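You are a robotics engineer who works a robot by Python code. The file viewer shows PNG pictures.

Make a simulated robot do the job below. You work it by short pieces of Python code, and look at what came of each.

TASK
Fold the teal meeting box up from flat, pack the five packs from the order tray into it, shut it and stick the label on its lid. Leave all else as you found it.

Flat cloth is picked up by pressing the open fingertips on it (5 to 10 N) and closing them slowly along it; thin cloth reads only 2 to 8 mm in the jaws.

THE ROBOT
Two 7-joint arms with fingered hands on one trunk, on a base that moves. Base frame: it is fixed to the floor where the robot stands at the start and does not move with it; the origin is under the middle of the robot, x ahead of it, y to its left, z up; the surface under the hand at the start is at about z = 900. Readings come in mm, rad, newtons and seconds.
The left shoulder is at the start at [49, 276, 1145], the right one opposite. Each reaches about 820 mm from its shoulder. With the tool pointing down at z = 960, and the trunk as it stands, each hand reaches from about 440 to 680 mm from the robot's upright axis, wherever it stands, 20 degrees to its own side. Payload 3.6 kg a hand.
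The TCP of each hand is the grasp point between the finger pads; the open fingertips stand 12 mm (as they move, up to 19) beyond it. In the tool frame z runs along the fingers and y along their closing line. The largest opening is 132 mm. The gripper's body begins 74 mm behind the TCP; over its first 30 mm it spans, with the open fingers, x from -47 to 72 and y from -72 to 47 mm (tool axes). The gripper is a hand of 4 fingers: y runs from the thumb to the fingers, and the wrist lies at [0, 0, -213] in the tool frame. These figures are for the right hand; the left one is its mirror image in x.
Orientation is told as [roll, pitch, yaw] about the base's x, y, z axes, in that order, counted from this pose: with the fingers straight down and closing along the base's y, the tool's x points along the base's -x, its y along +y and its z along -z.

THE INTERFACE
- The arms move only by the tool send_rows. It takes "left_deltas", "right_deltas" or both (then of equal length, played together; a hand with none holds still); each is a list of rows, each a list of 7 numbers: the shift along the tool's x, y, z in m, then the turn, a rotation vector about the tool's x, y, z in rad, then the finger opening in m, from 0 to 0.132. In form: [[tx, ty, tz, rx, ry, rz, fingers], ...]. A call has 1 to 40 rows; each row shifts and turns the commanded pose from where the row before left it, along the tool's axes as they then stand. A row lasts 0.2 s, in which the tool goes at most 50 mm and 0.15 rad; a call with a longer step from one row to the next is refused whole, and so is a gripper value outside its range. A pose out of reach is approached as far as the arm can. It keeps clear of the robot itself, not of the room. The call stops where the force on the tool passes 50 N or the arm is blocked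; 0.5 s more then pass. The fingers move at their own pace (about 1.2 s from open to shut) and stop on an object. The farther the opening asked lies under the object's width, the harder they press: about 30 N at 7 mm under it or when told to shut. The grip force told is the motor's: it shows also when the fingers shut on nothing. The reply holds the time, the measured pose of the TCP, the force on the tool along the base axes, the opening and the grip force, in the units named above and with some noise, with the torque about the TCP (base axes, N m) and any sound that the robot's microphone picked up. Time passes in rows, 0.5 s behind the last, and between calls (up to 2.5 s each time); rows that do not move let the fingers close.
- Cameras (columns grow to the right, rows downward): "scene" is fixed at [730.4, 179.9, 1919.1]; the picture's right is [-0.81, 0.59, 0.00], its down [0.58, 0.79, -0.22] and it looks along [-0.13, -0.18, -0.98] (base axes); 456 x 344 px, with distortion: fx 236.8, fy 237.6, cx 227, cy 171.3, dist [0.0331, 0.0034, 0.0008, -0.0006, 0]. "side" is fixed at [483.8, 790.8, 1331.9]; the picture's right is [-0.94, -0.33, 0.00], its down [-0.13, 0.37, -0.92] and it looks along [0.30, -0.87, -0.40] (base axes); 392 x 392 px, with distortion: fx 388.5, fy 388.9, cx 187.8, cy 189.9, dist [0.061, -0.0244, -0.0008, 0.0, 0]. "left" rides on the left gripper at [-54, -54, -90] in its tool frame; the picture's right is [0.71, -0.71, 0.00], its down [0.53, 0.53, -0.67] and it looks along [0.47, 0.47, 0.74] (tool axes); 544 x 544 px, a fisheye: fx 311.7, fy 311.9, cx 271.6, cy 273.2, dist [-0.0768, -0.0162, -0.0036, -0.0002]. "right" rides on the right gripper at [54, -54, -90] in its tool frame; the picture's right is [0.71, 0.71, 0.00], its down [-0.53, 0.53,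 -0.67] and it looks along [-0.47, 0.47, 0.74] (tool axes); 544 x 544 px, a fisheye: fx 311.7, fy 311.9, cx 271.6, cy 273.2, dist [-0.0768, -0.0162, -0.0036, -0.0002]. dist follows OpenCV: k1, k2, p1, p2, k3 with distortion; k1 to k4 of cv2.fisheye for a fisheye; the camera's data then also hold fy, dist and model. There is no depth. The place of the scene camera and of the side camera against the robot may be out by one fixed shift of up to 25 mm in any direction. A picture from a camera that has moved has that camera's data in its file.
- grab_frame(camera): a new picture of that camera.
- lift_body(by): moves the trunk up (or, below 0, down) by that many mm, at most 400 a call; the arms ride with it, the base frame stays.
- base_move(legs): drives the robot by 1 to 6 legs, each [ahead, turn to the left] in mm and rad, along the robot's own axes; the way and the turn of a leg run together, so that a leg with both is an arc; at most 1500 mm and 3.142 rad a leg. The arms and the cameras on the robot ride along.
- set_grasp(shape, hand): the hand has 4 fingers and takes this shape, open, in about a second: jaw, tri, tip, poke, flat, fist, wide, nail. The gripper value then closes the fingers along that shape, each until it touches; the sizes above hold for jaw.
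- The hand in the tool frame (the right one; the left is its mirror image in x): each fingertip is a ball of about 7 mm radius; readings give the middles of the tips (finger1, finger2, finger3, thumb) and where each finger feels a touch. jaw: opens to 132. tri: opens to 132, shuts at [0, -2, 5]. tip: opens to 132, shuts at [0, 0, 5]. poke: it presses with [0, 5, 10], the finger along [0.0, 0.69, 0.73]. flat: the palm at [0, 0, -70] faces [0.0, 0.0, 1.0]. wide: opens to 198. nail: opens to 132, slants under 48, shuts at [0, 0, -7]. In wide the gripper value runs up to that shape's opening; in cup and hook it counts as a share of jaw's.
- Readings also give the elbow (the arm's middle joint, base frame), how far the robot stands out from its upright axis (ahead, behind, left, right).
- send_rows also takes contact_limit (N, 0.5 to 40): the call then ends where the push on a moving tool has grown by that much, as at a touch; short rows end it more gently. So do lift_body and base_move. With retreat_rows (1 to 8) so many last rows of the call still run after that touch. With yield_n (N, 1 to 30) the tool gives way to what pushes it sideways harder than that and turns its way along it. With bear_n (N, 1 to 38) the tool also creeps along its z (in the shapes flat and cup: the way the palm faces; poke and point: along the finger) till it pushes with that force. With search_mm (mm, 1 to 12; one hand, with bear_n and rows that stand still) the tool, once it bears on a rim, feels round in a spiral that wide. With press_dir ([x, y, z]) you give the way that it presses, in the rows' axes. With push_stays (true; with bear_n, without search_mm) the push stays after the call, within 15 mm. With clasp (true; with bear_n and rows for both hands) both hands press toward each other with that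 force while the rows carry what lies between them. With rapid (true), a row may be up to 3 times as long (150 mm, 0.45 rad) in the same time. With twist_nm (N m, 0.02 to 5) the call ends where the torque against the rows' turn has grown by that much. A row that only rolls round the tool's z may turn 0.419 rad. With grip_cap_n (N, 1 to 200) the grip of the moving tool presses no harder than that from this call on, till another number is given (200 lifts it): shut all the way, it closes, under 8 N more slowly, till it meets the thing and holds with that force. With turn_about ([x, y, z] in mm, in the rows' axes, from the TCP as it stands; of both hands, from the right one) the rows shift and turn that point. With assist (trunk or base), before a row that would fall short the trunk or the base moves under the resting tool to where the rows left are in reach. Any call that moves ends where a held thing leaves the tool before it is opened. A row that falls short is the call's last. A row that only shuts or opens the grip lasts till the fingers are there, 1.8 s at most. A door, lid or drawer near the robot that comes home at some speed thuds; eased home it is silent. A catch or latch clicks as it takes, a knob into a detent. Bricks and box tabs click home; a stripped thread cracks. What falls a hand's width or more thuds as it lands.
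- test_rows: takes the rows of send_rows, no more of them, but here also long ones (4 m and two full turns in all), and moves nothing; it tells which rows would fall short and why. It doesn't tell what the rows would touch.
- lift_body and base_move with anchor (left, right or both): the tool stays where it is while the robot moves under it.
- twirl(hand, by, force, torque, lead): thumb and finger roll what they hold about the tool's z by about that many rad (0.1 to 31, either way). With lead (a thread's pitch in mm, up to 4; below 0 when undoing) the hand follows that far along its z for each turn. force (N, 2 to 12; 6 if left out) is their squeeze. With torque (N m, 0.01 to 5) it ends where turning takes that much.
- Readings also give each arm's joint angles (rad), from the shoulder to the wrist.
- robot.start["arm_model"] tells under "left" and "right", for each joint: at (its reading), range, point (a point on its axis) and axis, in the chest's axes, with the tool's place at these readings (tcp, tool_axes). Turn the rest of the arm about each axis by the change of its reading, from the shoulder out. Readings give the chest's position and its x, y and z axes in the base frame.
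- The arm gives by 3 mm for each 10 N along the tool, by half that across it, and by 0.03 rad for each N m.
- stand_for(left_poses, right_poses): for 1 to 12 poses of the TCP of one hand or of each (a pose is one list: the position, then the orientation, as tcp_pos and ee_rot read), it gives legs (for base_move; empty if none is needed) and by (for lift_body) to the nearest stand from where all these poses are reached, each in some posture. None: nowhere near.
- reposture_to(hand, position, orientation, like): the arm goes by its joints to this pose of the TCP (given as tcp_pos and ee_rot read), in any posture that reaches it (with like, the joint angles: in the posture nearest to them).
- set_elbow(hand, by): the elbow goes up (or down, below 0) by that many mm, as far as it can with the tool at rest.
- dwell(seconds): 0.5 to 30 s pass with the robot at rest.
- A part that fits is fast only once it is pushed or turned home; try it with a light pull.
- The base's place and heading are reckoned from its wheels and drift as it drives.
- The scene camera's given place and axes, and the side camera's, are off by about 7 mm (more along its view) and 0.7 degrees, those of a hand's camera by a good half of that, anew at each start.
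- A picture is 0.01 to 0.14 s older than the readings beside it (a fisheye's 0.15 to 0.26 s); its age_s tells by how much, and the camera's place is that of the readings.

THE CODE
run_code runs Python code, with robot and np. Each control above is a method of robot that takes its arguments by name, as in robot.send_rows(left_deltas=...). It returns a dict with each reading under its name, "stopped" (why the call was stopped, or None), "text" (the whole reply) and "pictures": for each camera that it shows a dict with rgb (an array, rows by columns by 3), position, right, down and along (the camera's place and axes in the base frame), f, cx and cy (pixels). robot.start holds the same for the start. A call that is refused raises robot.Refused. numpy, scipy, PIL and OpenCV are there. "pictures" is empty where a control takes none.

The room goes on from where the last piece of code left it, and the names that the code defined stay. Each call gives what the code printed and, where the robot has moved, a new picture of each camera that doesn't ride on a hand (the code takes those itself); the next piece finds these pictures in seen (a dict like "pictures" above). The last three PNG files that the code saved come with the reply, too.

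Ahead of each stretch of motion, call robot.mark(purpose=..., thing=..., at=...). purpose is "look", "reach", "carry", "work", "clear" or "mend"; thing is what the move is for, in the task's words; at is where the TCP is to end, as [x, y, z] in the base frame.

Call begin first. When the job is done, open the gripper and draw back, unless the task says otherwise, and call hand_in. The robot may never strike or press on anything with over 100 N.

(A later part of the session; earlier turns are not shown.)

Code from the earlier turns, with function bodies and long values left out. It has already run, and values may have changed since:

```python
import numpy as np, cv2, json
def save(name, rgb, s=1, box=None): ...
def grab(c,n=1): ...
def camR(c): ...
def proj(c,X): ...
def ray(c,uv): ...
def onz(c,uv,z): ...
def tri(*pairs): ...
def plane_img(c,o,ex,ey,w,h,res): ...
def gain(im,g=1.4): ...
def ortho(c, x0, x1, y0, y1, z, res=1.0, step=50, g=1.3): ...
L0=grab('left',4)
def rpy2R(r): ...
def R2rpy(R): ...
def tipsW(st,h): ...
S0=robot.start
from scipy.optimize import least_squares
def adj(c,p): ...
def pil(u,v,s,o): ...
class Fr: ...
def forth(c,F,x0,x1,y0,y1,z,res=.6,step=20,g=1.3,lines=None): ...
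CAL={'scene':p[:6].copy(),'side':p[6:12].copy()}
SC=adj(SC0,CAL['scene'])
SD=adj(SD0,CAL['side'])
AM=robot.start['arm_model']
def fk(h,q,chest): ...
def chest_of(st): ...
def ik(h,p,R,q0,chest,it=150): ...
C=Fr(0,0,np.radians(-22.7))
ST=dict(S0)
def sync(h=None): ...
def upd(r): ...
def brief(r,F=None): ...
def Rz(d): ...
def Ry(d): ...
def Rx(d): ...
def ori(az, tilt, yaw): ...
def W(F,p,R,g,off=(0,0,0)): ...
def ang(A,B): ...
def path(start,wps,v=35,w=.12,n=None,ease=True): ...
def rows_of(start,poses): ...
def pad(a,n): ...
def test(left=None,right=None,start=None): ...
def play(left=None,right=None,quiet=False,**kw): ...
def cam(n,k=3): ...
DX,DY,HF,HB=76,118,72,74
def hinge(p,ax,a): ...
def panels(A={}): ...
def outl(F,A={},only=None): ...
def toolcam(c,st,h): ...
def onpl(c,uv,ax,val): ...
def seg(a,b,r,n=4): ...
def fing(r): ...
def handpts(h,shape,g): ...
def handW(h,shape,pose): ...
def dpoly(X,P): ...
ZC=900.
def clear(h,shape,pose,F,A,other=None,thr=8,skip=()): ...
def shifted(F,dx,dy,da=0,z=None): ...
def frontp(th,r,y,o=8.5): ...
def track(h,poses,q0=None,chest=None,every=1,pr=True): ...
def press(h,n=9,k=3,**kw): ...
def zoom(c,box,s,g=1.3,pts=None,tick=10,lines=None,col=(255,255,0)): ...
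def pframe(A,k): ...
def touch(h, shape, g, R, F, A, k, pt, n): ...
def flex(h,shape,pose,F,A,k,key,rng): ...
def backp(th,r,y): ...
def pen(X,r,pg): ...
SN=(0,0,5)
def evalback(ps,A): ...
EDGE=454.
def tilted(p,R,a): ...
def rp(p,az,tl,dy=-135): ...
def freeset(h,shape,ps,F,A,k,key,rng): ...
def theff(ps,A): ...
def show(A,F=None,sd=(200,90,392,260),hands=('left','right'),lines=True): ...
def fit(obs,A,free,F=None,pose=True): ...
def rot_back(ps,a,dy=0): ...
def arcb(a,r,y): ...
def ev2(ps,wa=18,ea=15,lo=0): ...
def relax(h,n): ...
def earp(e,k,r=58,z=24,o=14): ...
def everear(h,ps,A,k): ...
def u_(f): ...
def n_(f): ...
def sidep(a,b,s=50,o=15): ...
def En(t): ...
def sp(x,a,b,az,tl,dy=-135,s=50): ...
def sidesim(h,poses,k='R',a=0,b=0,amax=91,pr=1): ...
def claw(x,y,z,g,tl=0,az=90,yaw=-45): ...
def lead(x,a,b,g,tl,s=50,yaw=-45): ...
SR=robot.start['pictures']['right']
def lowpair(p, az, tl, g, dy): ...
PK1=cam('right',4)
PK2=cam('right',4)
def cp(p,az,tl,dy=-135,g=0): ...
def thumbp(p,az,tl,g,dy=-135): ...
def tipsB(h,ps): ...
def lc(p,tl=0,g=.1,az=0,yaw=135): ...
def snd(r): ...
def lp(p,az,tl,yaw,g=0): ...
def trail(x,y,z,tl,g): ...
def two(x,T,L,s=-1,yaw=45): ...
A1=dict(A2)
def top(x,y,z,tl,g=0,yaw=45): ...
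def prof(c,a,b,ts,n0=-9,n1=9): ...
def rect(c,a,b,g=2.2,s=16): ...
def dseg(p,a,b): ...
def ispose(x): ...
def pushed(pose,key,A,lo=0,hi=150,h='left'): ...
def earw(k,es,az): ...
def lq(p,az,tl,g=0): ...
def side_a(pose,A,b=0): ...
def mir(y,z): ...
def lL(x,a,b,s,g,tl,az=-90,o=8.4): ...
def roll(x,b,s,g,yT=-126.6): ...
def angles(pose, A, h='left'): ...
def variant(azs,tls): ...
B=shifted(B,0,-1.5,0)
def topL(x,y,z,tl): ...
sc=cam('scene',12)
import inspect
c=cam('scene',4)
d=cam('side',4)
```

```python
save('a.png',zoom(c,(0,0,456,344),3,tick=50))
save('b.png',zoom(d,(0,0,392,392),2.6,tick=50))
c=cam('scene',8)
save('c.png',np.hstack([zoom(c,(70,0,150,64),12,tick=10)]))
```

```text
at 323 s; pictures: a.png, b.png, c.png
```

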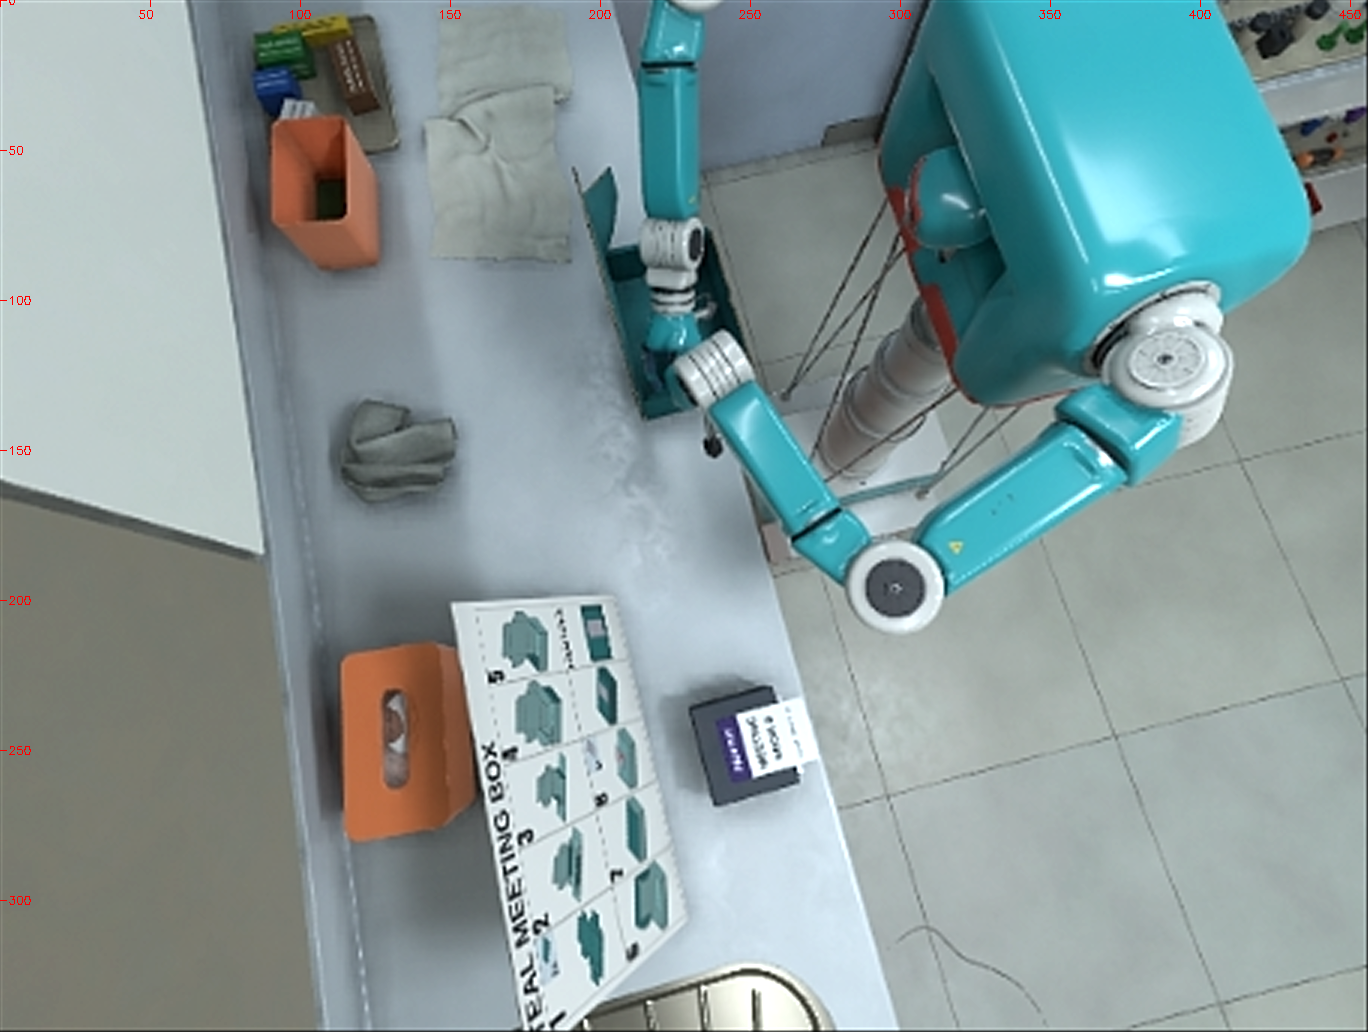

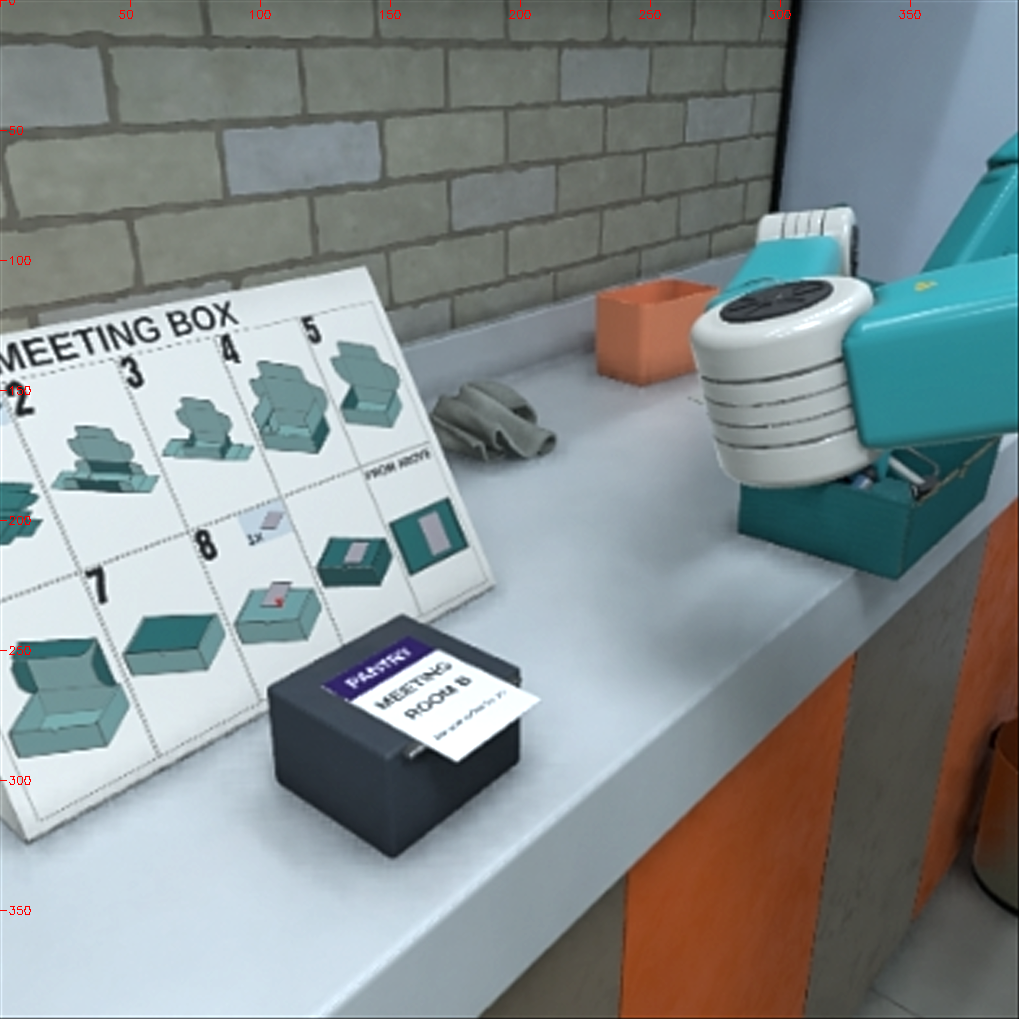

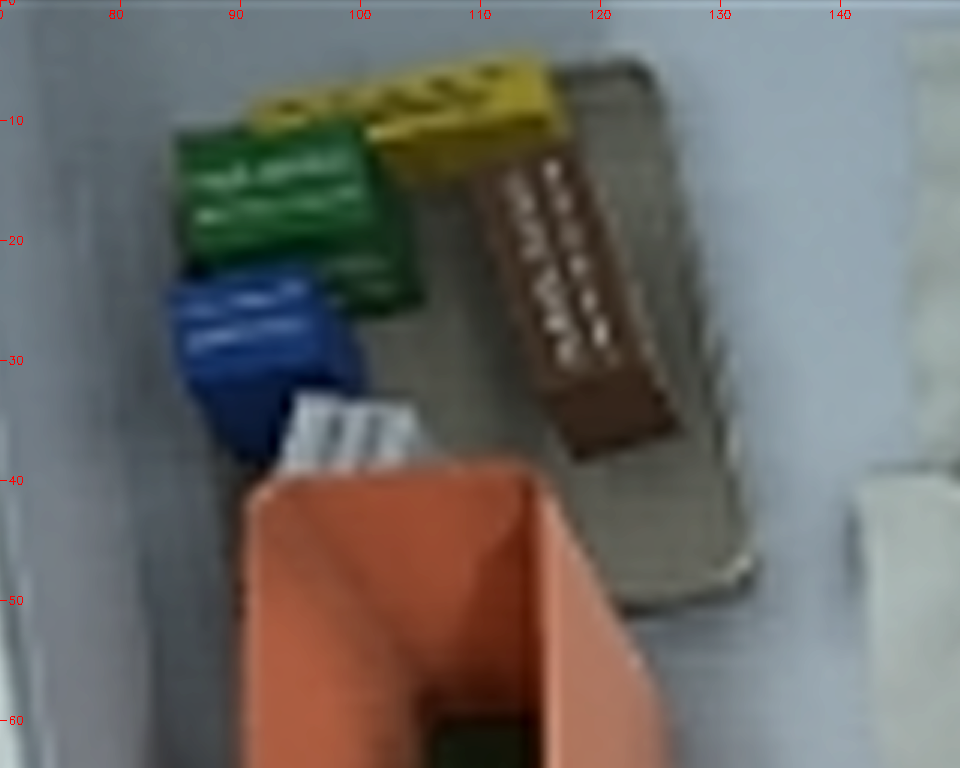

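```python
SCp=c
save('a.png',zoom(PK1,(300,40,420,270),4.6,g=1.7,tick=10))
save('b.png',zoom(PK2,(240,0,430,265),4,g=1.7,tick=10))
print(C.l(PK1['position']),C.l(PK2['position']),C.l(c['position']))
```

```text
[ 651.577 -351.912 1015.3  ] [ 717.605 -470.628  997.6  ] [ 609.256  454.925 1903.561]
at 323 s; pictures: a.png, b.png
```

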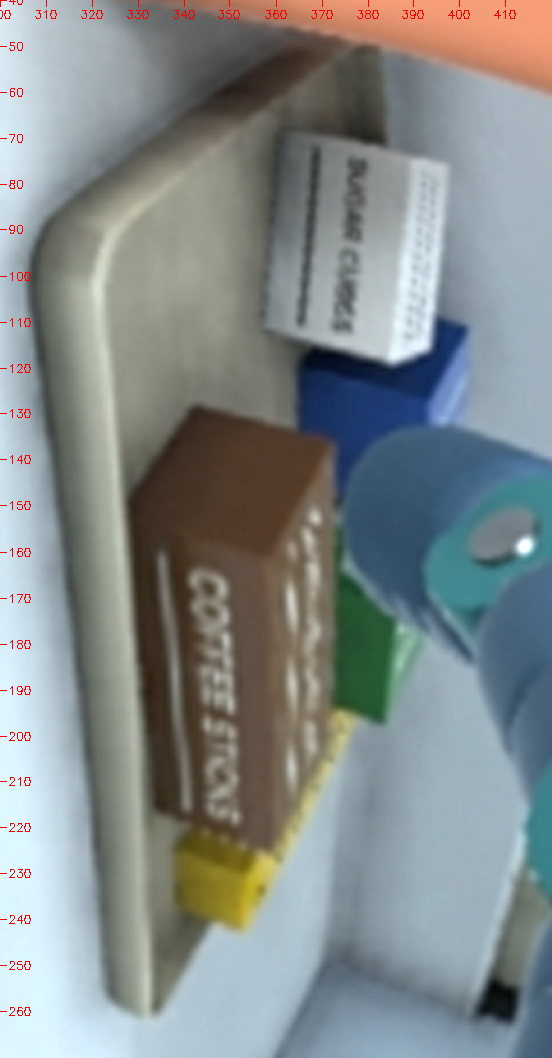

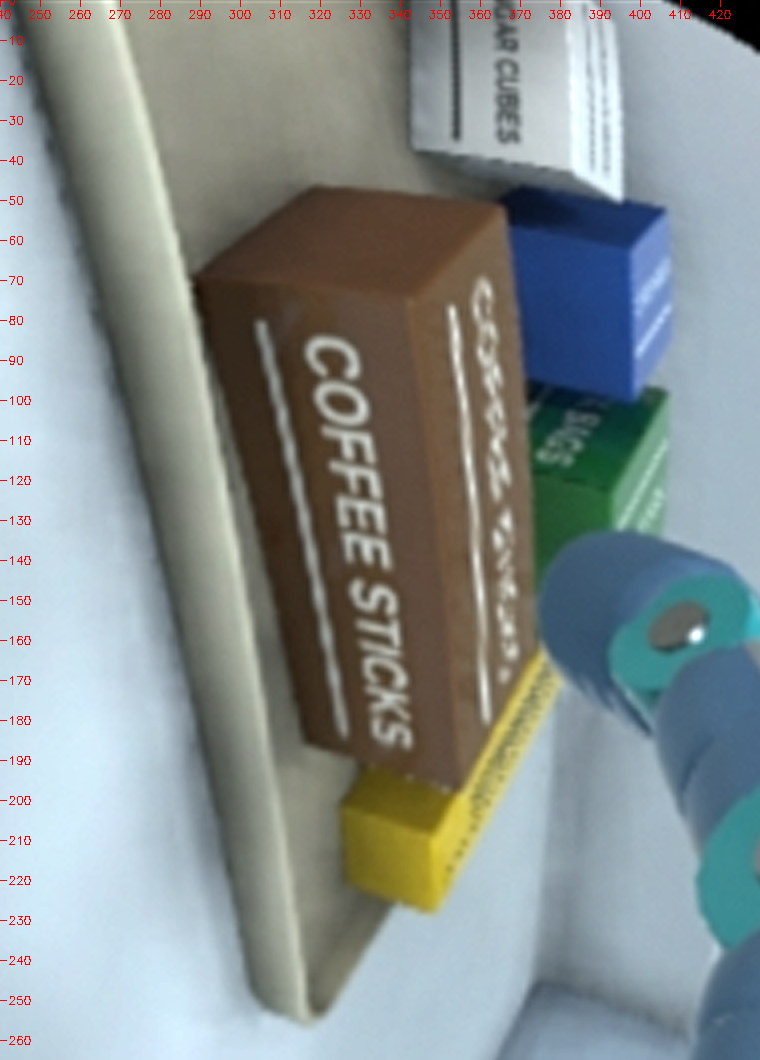

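```python
def vtx(p,s,zb=904):
    cx,cy,a,lx,ly,h=p[:6]; ca,sa=np.cos(np.radians(a)),np.sin(np.radians(a)); x,y=s[0]*lx/2,s[1]*ly/2
    return C.w([cx+ca*x-sa*y,cy+sa*x+ca*y,zb+s[2]*h])
def edges(p,zb=904):
    q=[(-1,-1),(1,-1),(1,1),(-1,1),(-1,-1)]
    return [[vtx(p,(x,y,t),zb) for x,y in q] for t in(0,1)]+[[vtx(p,(x,y,t),zb) for t in(0,1)] for x,y in q[:4]]
V3={'1':(PK1,300,40,4.6),'2':(PK2,240,0,4),'s':(SCp,70,0,12)}
OB={'coffee':[('1',-1,1,0,130,500),('1',1,1,0,196,406),('1',1,1,1,333,440),('1',-1,1,1,270,558),('1',-1,-1,0,157,812),('1',-1,-1,1,272,852),
 ('2',-1,1,0,196,276),('2',1,1,0,314,185),('2',1,1,1,503,206),('2',-1,1,1,410,297),('2',-1,-1,0,304,742),('2',-1,-1,1,460,793),
 ('s',1,-1,1,472,170),('s',-1,-1,1,568,146),('s',1,1,1,540,393),('s',-1,1,1,635,365),('s',1,1,0,578,462),('s',-1,1,0,682,432)],
'yellow':[('1',-1,1,0,176,858),('1',-1,-1,0,178,910),('1',-1,-1,1,243,931),('1',-1,1,1,243,870),('2',-1,1,0,342,802),('2',-1,-1,0,347,885),('2',-1,-1,1,436,913),('2',-1,1,1,432,828),('s',1,-1,1,243,100),('s',-1,-1,1,540,50),('s',-1,1,1,550,103),('s',-1,1,0,575,138)],
'tea':[('1',-1,-1,1,386,722),('1',-1,1,1,396,620),('2',-1,1,1,610,490),('2',1,1,1,668,390),('s',1,-1,1,172,134),('s',-1,-1,1,360,120),('s',-1,1,1,378,238),('s',1,1,1,190,255),('s',-1,1,0,425,303)],
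'creamer':[('1',-1,1,0,298,368),('1',-1,1,1,428,398),('1',1,1,1,469,326),('2',-1,1,1,631,250),('2',1,1,1,667,208),('2',-1,-1,1,634,402),('2',1,-1,1,672,340),('2',1,1,0,520,186),('s',1,-1,1,168,285),('s',-1,-1,1,312,262),('s',-1,1,1,325,355),('s',1,1,1,185,375),('s',1,1,0,240,466)],
'sugar':[('1',-1,1,0,283,130),('1',-1,-1,0,263,328),('1',-1,-1,1,392,364),('1',-1,1,1,412,157),('1',1,1,1,447,165),('1',1,-1,1,430,352),('2',-1,-1,0,413,150),('2',-1,-1,1,573,172),('2',1,-1,1,622,203),('s',1,-1,1,298,393),('s',-1,-1,1,410,403)]}
P0={'coffee':(890,-600,0,45,130,40),'yellow':(940,-700,0,130,30,30),'tea':(990,-640,0,70,60,50),'creamer':(1000,-570,0,50,50,50),'sugar':(970,-500,0,40,60,40)}
names=list(OB)
def rs(x):
    e=[]; zb=x[30]; cams={'1':adj(PK1,np.r_[x[31:34],x[34:37]*.001]),'2':adj(PK2,np.r_[x[31:34],x[34:37]*.001]),'s':adj(SCp,np.r_[x[37:39],0,0,0,0])}
    for i,n in enumerate(names):
        for vw,sx,sy,t,u,v in OB[n]:
            c_,x0,y0,s=V3[vw]; c_=cams[vw]; X=vtx(x[6*i:6*i+6],(sx,sy,t),zb)
            e+=list((proj(c_,X)-[u/s+x0,v/s+y0])*(1.3 if vw=='s' else 1))
    return np.r_[e,(zb-904)/1.5,x[31:34]/2,x[34:37]/5,x[37:39]/6]
o=least_squares(rs,np.r_[np.concatenate([P0[n] for n in names]),904,np.zeros(8)],loss='soft_l1')
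PK={n:o.x[6*i:6*i+6].copy() for i,n in enumerate(names)}
for n in names: print(n,PK[n].round(1))
print(o.x[30:].round(1),np.abs(o.fun).max(),o.fun.std())
ln=sum([edges(PK[n]) for n in names],[])
save('a.png',np.hstack([zoom(PK1,(300,40,420,270),4,g=1.7,lines=ln),zoom(PK2,(240,0,430,230),4,g=1.7,lines=ln)]))
save('b.png',zoom(SCp,(70,0,150,64),12,lines=ln))
```

```text
coffee [ 888.8 -580.6    5.1   42.5  105.2   32.9]
yellow [ 942.6 -678.    -1.6  116.9   26.9   21.3]
tea [ 986.9 -632.5   -1.1   70.9   47.4   38.9]
creamer [1005.6 -575.    -0.2   52.8   42.6   37.9]
sugar [ 983.2 -509.9  -21.7   44.3   57.1   33.8]
[904.    0.5  -0.2   0.7   7.5  -2.9   2.5  -7.1   1.6] 3.5256974892400876 0.758581492391193
at 323 s; pictures: a.png, b.png
```

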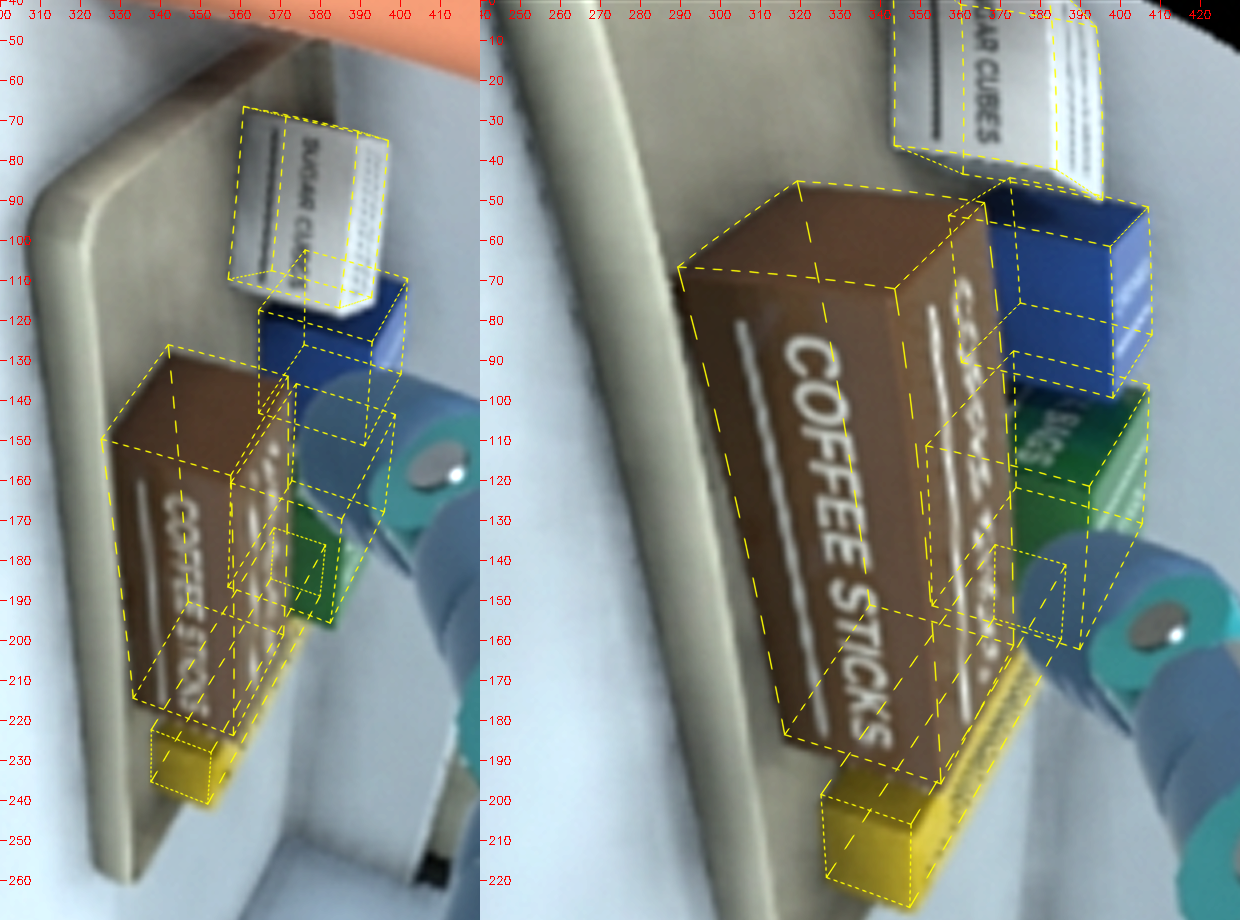

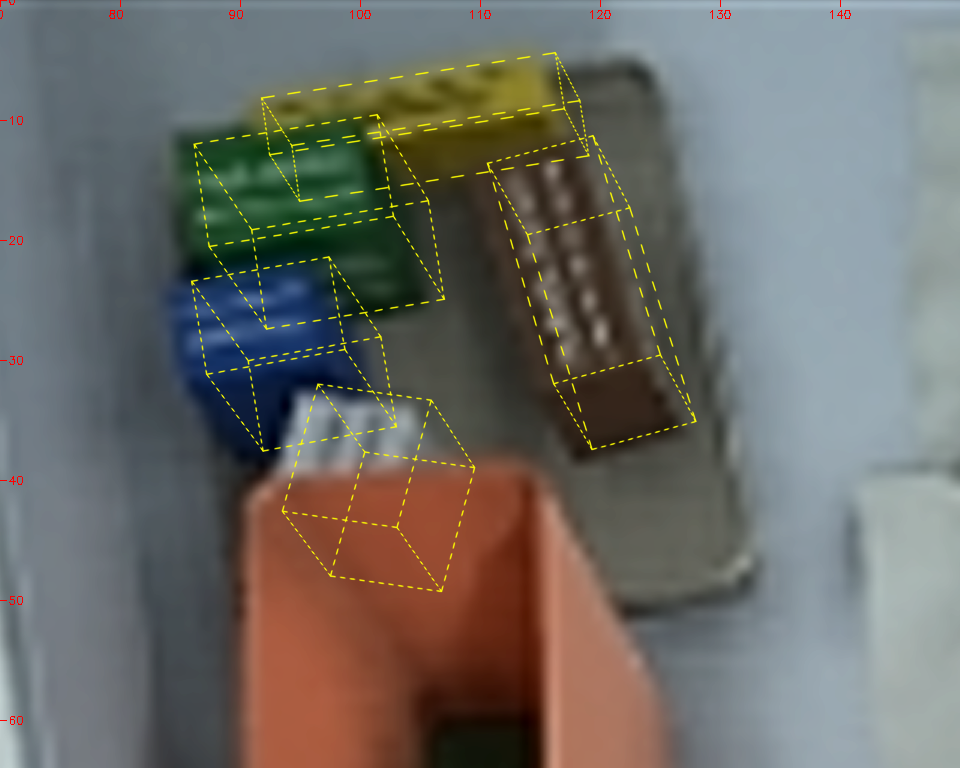

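```python
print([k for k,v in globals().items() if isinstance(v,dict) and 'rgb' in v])
save('a.png',zoom(adj(SC,CAL['scene']),(200,0,456,260),4,tick=10))
save('b.png',zoom(SCp,(230,60,370,220),6,tick=10))
print(S0['stands out'], S0['chest position'], AM['right']['range'])
```

```text
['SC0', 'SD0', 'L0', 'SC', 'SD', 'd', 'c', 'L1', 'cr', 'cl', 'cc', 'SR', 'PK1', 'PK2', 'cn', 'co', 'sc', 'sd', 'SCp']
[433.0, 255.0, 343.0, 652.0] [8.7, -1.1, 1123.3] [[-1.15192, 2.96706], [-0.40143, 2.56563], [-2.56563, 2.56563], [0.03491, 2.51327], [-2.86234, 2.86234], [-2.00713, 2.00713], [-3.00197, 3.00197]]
at 323 s; pictures: a.png, b.png
```

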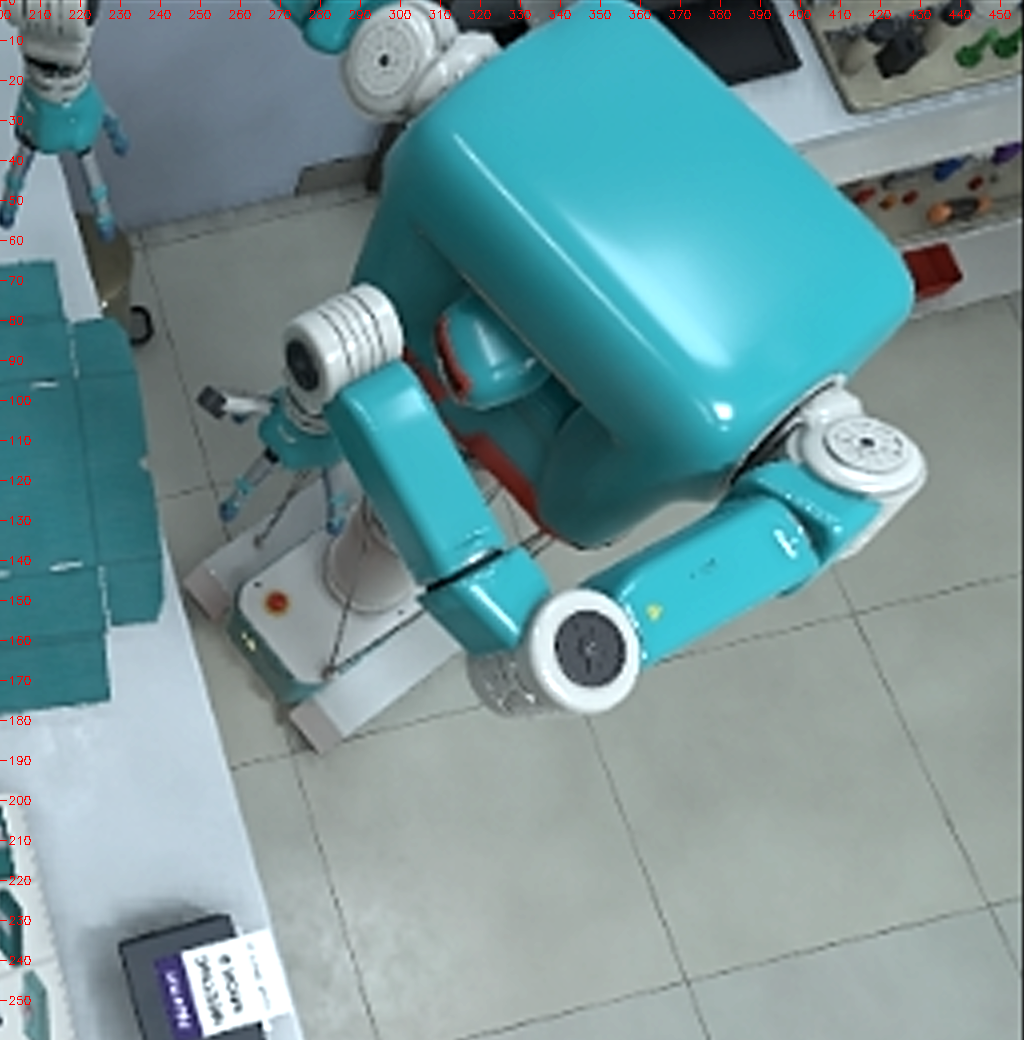

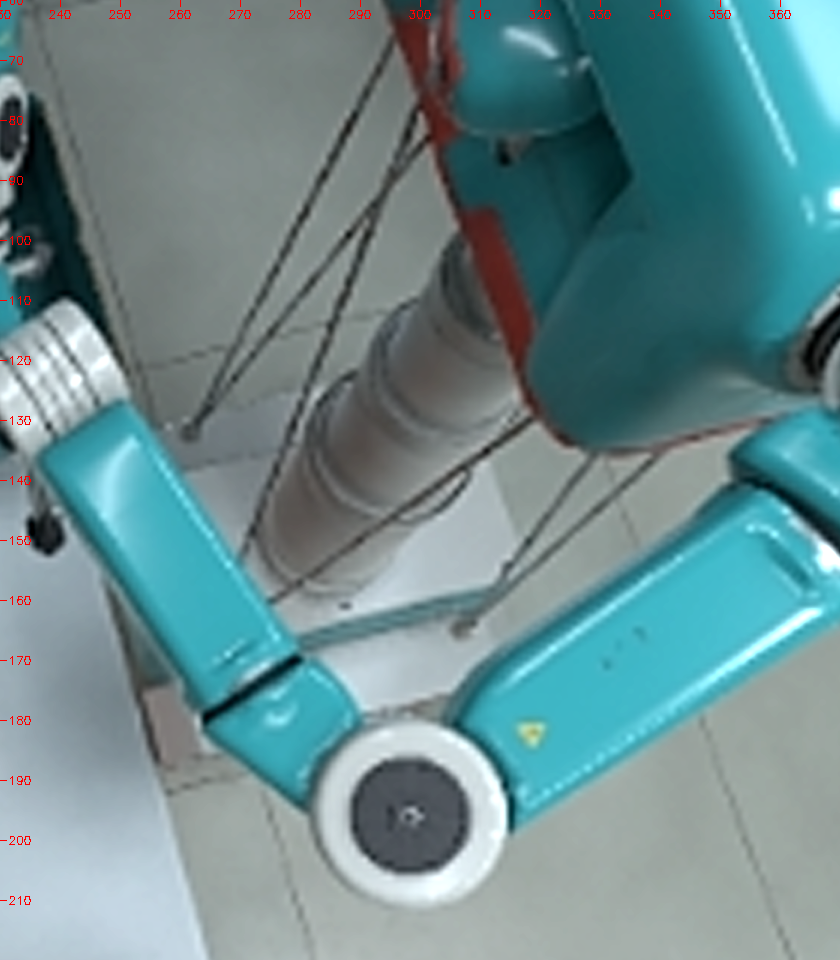

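```python
S_=adj(SC,CAL['scene'])
def pz(c,uv,z,F=None):
    X=onz(c,uv,z); return (F.l(X) if F else X).round()
for z in(100,150,200):
    print(z,'base corners',pz(S_,[(200+185/4,583/4),(200+215/4,622/4),(200+289/4,713/4),(200+320/4,753/4),(200+200/4,565/4),(200+340/4,735/4)],z)[:,:2].tolist())
print('column foot',pz(S_,[(200+375/4,565/4)],250))
for z in(0,300,400,450):
    print(z,'bin',pz(S_,[(200+132/4,265/4),(200+100/4,215/4),(200+128/4,305/4),(200+153/4,325/4)],z,C)[:,:2].tolist())
print('wall foot',pz(S_,[(200+150/4,235/4),(200+380/4,190/4)],0,C))
for z in(0,900): print('shelf behind',z,pz(S_,[(200+815/4,178/4),(200+1020/4,130/4),(200+915/4,318/4),(200+1020/4,295/4)],z,C))
d=cam('side',3)
for X in(300,350,400,430): 
    v=ray(d,[(375,290),(375,335),(385,350),(383,277)]); o=C.l(d['position']); v=v@C.R; print(X,(o+v*((X-o[0])/v[:,0])[:,None]).round().tolist())
def pl(ps): return [float(x) for x in np.r_[ps[0],R2rpy(ps[1])]] if 'R2rpy' in globals() else None
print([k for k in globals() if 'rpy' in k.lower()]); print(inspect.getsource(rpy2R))
```

```text
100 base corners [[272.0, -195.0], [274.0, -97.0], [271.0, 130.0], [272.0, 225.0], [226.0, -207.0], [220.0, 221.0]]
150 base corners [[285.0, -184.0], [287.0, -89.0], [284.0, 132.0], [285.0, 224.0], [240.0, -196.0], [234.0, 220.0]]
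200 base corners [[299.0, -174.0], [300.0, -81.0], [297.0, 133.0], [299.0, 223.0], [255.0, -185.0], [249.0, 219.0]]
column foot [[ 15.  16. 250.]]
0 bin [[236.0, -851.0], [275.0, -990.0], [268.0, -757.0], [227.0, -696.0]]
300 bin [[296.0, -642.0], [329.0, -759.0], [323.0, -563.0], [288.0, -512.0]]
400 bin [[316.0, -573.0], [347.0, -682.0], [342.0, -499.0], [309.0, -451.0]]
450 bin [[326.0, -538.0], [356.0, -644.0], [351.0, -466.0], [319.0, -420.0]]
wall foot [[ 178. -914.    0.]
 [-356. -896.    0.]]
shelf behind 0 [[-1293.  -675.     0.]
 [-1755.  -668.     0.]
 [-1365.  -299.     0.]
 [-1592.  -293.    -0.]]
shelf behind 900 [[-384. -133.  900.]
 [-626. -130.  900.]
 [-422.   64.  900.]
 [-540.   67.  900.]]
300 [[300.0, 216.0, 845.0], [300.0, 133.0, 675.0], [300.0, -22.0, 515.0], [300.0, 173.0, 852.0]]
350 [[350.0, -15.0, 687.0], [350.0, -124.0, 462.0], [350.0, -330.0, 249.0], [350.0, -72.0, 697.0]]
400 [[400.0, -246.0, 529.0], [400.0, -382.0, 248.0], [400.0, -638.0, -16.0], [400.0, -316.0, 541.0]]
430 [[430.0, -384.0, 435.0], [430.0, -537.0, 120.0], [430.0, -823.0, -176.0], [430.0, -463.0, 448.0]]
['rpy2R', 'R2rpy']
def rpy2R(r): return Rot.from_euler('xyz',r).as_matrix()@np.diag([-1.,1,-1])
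at 323 s; pictures: none, as the robot has not moved
```

```python
for r in(7,20,28,35,42,50,60,73): print(r,np.round(fing(r)).tolist())
# tray rim
x,e=tri((PK1,[(300+150/4.6,40+1015/4.6)]),(PK2,[(240+315/4,1022/4)])); print(C.l(x),e)
for z in(914,918,922):
    print(z,'front rim',pz(PK1,[(300+100/4.6,40+270/4.6),(300+125/4.6,40+600/4.6),(300+150/4.6,40+1010/4.6),(300+350/4.6,40+45/4.6)],z,C)[:,:2].tolist(),pz(PK2,[(240+125/4,5/4),(240+215/4,450/4),(240+315/4,1020/4),(240+392/4,908/4)],z,C)[:,:2].tolist(),pz(SCp,[(70+655/12,65/12),(70+758/12,580/12),(70+630/12,612/12)],z,C)[:,:2].tolist())
print('foot',pz(PK1,[(300+32/4.6,40+270/4.6),(300+70/4.6,40+650/4.6),(300+110/4.6,40+995/4.6)],900,C).tolist(),pz(PK2,[(240+25/4,5/4),(240+135/4,480/4),(240+255/4,985/4)],900,C).tolist())
print('upstand foot',pz(PK2,[(377,200),(375,235)],900,C).tolist(),pz(PK1,[(384,60),(372,245)],900,C).tolist())
print('bin foot',pz(PK1,[(323,37),(320,0)],900,C).tolist())
print(B.o,C.l(B.o),np.degrees(B.a-C.a),EDGE,ZC,DX,DY)
```

```text
7 [[35.0, -78.0], [26.0, -30.0], [7.0, -11.0], [7.0, 5.0]]
20 [[35.0, -78.0], [40.0, -29.0], [20.0, -11.0], [20.0, 5.0]]
28 [[35.0, -78.0], [47.0, -30.0], [28.0, -11.0], [28.0, 5.0]]
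35 [[35.0, -78.0], [52.0, -32.0], [35.0, -11.0], [35.0, 5.0]]
42 [[35.0, -78.0], [56.0, -34.0], [42.0, -11.0], [42.0, 5.0]]
50 [[35.0, -78.0], [60.0, -36.0], [50.0, -11.0], [50.0, 5.0]]
60 [[35.0, -78.0], [63.0, -38.0], [60.0, -11.0], [60.0, 5.0]]
73 [[35.0, -78.0], [59.0, -35.0], [73.0, -11.0], [73.0, 5.0]]
[ 846.566 -694.129  914.479] [0.1, 0.1]
914 front rim [[847.0, -463.0], [845.0, -539.0], [847.0, -693.0], [1007.0, -457.0]] [[846.0, -480.0], [843.0, -552.0], [848.0, -695.0], [887.0, -700.0]] [[848.0, -688.0], [848.0, -443.0], [900.0, -440.0]]
918 front rim [[839.0, -459.0], [837.0, -532.0], [840.0, -680.0], [993.0, -453.0]] [[840.0, -480.0], [837.0, -548.0], [841.0, -684.0], [879.0, -689.0]] [[847.0, -684.0], [848.0, -440.0], [898.0, -437.0]]
922 front rim [[832.0, -454.0], [829.0, -524.0], [832.0, -666.0], [979.0, -449.0]] [[833.0, -479.0], [831.0, -544.0], [835.0, -673.0], [871.0, -678.0]] [[847.0, -679.0], [847.0, -436.0], [897.0, -433.0]]
foot [[848.0, -466.0, 900.0], [844.0, -558.0, 900.0], [849.0, -698.0, 900.0]] [[846.0, -478.0, 900.0], [842.0, -559.0, 900.0], [847.0, -689.0, 900.0]]
upstand foot [[1067.0, -834.0, 900.0], [1078.0, -940.0, 900.0]] [[1097.0, -501.0, 900.0], [1092.0, -976.0, 900.0]]
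bin foot [[893.0, -417.0, 900.0], [902.0, -375.0, 900.0]]
[ 434.656 -221.765  902.   ] [486.567 -36.85  902.   ] -1.9986620617192123 454.0 900.0 76 118
at 323 s; pictures: none, as the robot has not moved
```

```python
def vchest(X,Y,hd,z=1247.7):
    R=C.R@Rz(hd); return (C.w([X,Y,0])*[1,1,0]+R@[-4.5,0,0]+[0,0,z],R)
def bestik(h,ps,ch,n=14,seed=0):
    rg=np.array(AM[h]['range']); rng=np.random.default_rng(seed); out=[]
    for k in range(n):
        q0=rg.mean(1)+(rng.random(7)-.5)*(rg[:,1]-rg[:,0])*.8
        q,e,er,pts=ik(h,ps[0],ps[1],q0,ch,it=70); m=np.minimum(q-rg[:,0],rg[:,1]-q)
        if e<1 and er<.01: out.append((round(float(m.min()),2),q.round(2).tolist(),C.l(pts[3]).round().tolist(),round(float(np.linalg.norm(pts[5]-pts[1])))))
    return sorted(out,reverse=True)
ch=vchest(150,-350,60)
print(C.l(fk('right',np.zeros(7)+.3,ch)[2][:3]).round())
T={'coffee':((889,-581,925),0,0,-40),'sugar':((983,-510,928),0,5,-22),'creamer':((1006,-575,932),0,8,0),'tea':((987,-632,934),0,8,-46),'yellow':((930,-678,917),0,0,45),
 'pcoffee':((580,-37,925),0,0,-47),'psugar':((543,-83,928),0,0,-92),'pcreamer':((543,-37,930),0,0,-2),'ptea':((541,18,934),0,0,-47)}
for k,(p,az,tl,yw) in T.items():
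    o=bestik('right',W(C,p,ori(az,tl,yw),0,SN),ch,8); print(k,o[:1],[x for x in o if x[1][5]*o[0][1][5]<0][:1] if o else None)
```

```text
[[ 343. -445. 1249.]
 [ 405. -473. 1250.]
 [ 441. -463. 1165.]]
coffee [(0.47, [-0.19, 1.91, -0.83, 1.32, -0.75, 0.8, 2.53], [671.0, -618.0, 1329.0], 510)] [(0.37, [1.15, 0.84, 2.19, 1.32, -1.42, -1.39, -1.82], [701.0, -368.0, 1199.0], 509)]
sugar [(0.8, [0.87, 1.62, -1.75, 0.87, -0.8, 0.95, 2.2], [709.0, -550.0, 1276.0], 569)] [(0.57, [1.0, 0.84, 1.96, 0.87, -1.19, -1.44, -1.71], [701.0, -392.0, 1172.0], 569)]
creamer [(0.6, [0.75, 1.59, -1.81, 0.64, -0.53, 0.96, 1.55], [708.0, -555.0, 1256.0], 588)] [(0.55, [0.76, 1.0, 1.82, 0.63, -0.87, -1.46, -2.03], [707.0, -469.0, 1162.0], 588)]
tea [(0.66, [0.21, 1.67, -1.13, 0.71, -0.72, 0.97, 2.34], [689.0, -604.0, 1258.0], 583)] [(0.51, [0.77, 1.06, 2.06, 0.71, -1.06, -1.42, -1.41], [709.0, -483.0, 1172.0], 583)]
yellow [(0.74, [0.48, 1.73, -1.83, 0.8, -0.25, 0.96, 0.51], [689.0, -603.0, 1277.0], 576)] [(0.15, [0.3, 0.96, 1.58, 0.8, -0.3, -1.77, -2.85], [672.0, -549.0, 1106.0], 575)]
pcoffee [(0.75, [1.3, 0.83, -1.49, 1.54, -1.63, 1.26, -1.87], [673.0, -296.0, 1233.0], 472)] [(0.43, [1.72, 0.73, -2.14, 1.53, 1.96, -0.83, 1.19], [635.0, -252.0, 1329.0], 473)]
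psugar [(0.7, [1.31, 0.91, -1.52, 1.81, -1.69, 1.24, -0.88], [686.0, -316.0, 1242.0], 417)] []
pcreamer [(0.52, [1.7, 0.72, -2.04, 1.6, 1.85, -0.88, 0.56], [632.0, -248.0, 1325.0], 460)] [(0.46, [1.32, 0.79, -1.49, 1.61, -1.65, 1.28, -2.54], [666.0, -285.0, 1234.0], 458)]
ptea [(0.74, [1.4, 0.63, -1.53, 1.33, -1.56, 1.27, -1.88], [633.0, -243.0, 1238.0], 508)] [(0.53, [1.69, 0.57, -2.04, 1.33, 2.01, -0.94, 1.18], [601.0, -216.0, 1311.0], 509)]
at 323 s; pictures: none, as the robot has not moved
```

```python
D_=adj(SD,CAL['side'])
save('a.png',np.hstack([zoom(S_,(210,35,260,105),11,g=1.6),zoom(D_,(322,250,392,392),770/142,g=1.8)[:770]]))
save('b.png',zoom(SR,(0,0,544,544),2,tick=50))
save('c.png',zoom(L0,(0,0,544,544),2,tick=50))
print(C.l(SR['position']),C.l(L0['position']))
```

```text
[ 452.178 -335.706 1134.3  ] [ 409.611   69.234 1126.5  ]
at 323 s; pictures: a.png, b.png, c.png
```

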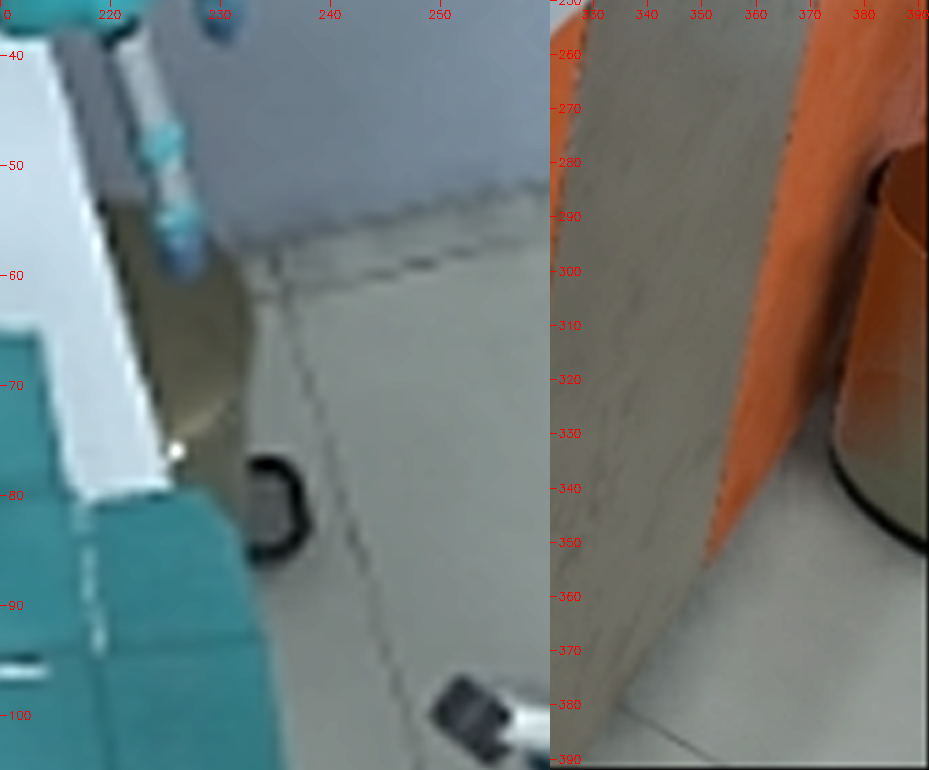

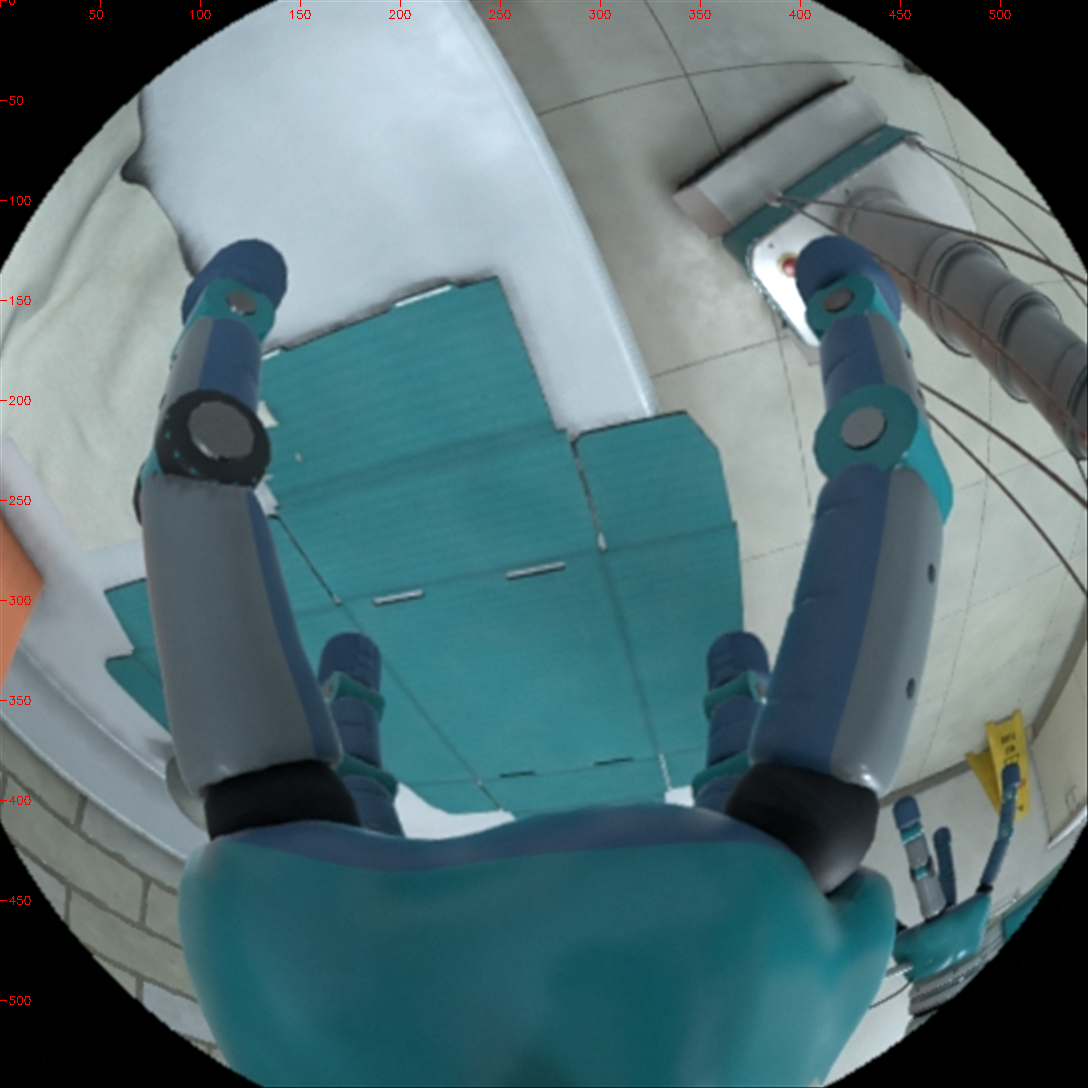

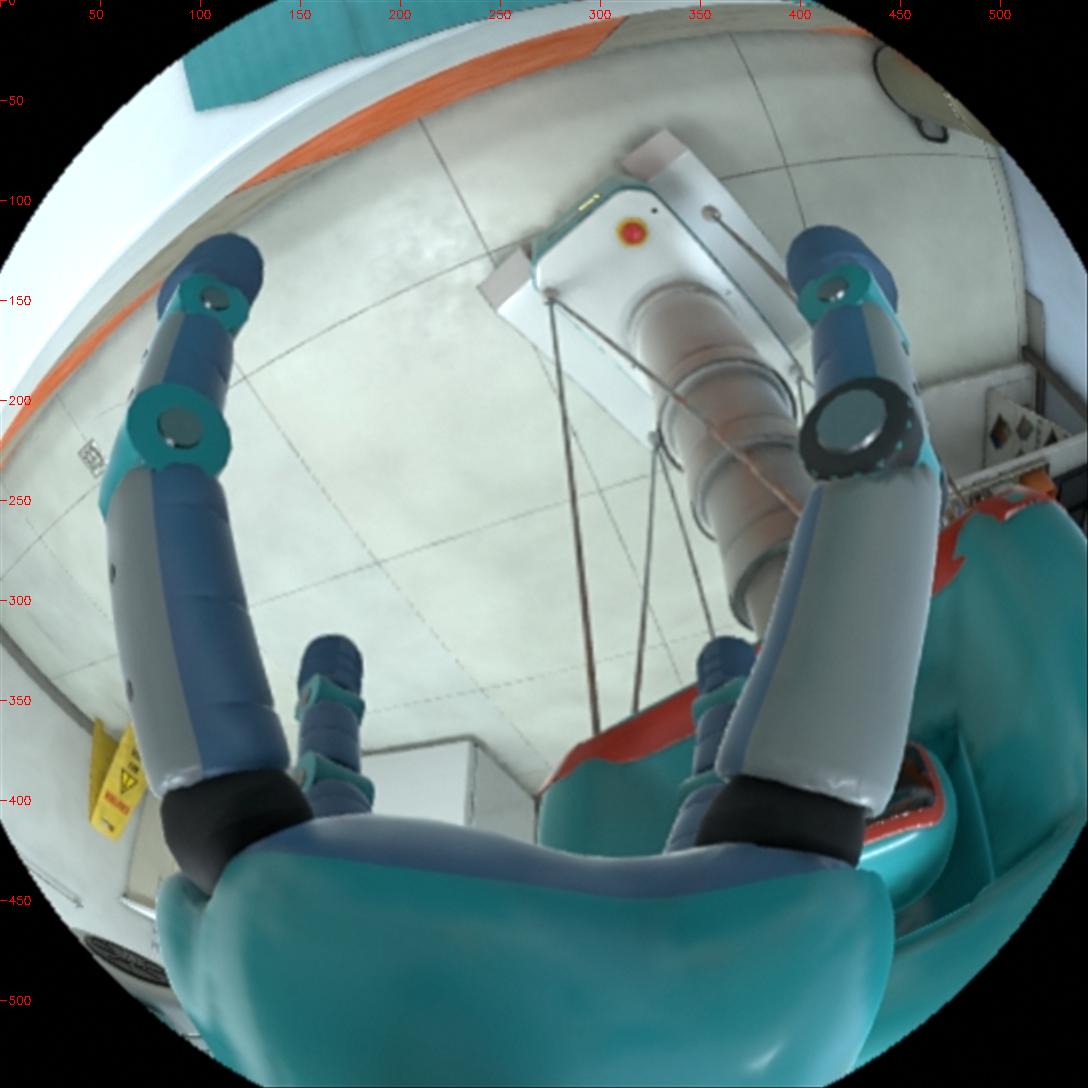

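```python
print('bin foot L0',pz(L0,np.array([(880,45),(875,65),(885,90),(912,116),(925,135),(945,140)])/2,5,C)[:,:2].tolist())
print('bin foot side',pz(D_,[(374,333),(378,342),(385,348),(392,352)],5,C)[:,:2].tolist())
print('base FR',tri((L0,[(665/2,127/2)]),(S_,[(200+185/4,583/4)]),(SR,[(674/2,195/2)])),'FL',tri((L0,[(477/2,290/2)]),(S_,[(200+320/4,753/4)])))
print('base RR',onz(SR,[(850/2,80/2)],60))
for z in(80,100,120): print(z,'door foot',pz(L0,np.array([(250,188),(420,118),(610,33),(100,350)])/2,z,C)[:,:2].tolist(),pz(D_,[(351,355),(370,325),(333,385)],z,C)[:,:2].tolist())
print(tri((L0,[(340/2,152/2)]),(D_,[(351,355)])), C.l(tri((L0,[(280/2,175/2)]),(D_,[(351,355)]))[0]),tri((L0,[(280/2,175/2)]),(D_,[(351,355)]))[1])
for z in(300,350,400): print(z,'lid',pz(S_,[(233,64),(231,58),(226,75),(230,72),(220,53)],z,C)[:,:2].tolist(),pz(D_,[(384,288),(392,298),(392,277)],z,C)[:,:2].tolist())
```

```text
bin foot L0 [[470.0, -688.0], [408.0, -639.0], [342.0, -635.0], [277.0, -687.0], [230.0, -707.0], [219.0, -769.0]]
bin foot side [[479.0, -668.0], [448.0, -623.0], [415.0, -607.0], [386.0, -603.0]]
base FR (array([ 243.708, -216.488,   30.206]), [12.3, 11.3, 10.9]) FL (array([252.459, 228.869,  59.079]), [9.2, 9.2])
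base RR [[-241.306 -216.89    60.   ]]
80 door foot [[539.0, 583.0], [486.0, 254.0], [525.0, -96.0], [476.0, 1126.0]] [[488.0, -393.0], [490.0, -616.0], [485.0, -209.0]]
100 door foot [[536.0, 574.0], [485.0, 251.0], [523.0, -92.0], [474.0, 1106.0]] [[483.0, -372.0], [484.0, -591.0], [480.0, -191.0]]
120 door foot [[534.0, 564.0], [483.0, 247.0], [521.0, -89.0], [473.0, 1086.0]] [[478.0, -351.0], [479.0, -566.0], [474.0, -172.0]]
(array([444.269,  43.104, 650.152]), [57.5, 57.5]) [392.05  247.003 687.334] [65.8, 65.8]
300 lid [[291.0, -660.0], [293.0, -713.0], [364.0, -584.0], [329.0, -601.0], [364.0, -775.0]] [[461.0, -600.0], [417.0, -554.0], [460.0, -701.0]]
350 lid [[301.0, -625.0], [304.0, -676.0], [372.0, -551.0], [338.0, -568.0], [372.0, -736.0]] [[446.0, -526.0], [405.0, -482.0], [445.0, -622.0]]
400 lid [[311.0, -590.0], [314.0, -639.0], [380.0, -518.0], [347.0, -534.0], [380.0, -697.0]] [[431.0, -451.0], [392.0, -409.0], [430.0, -542.0]]
at 323 s; pictures: none, as the robot has not moved
```

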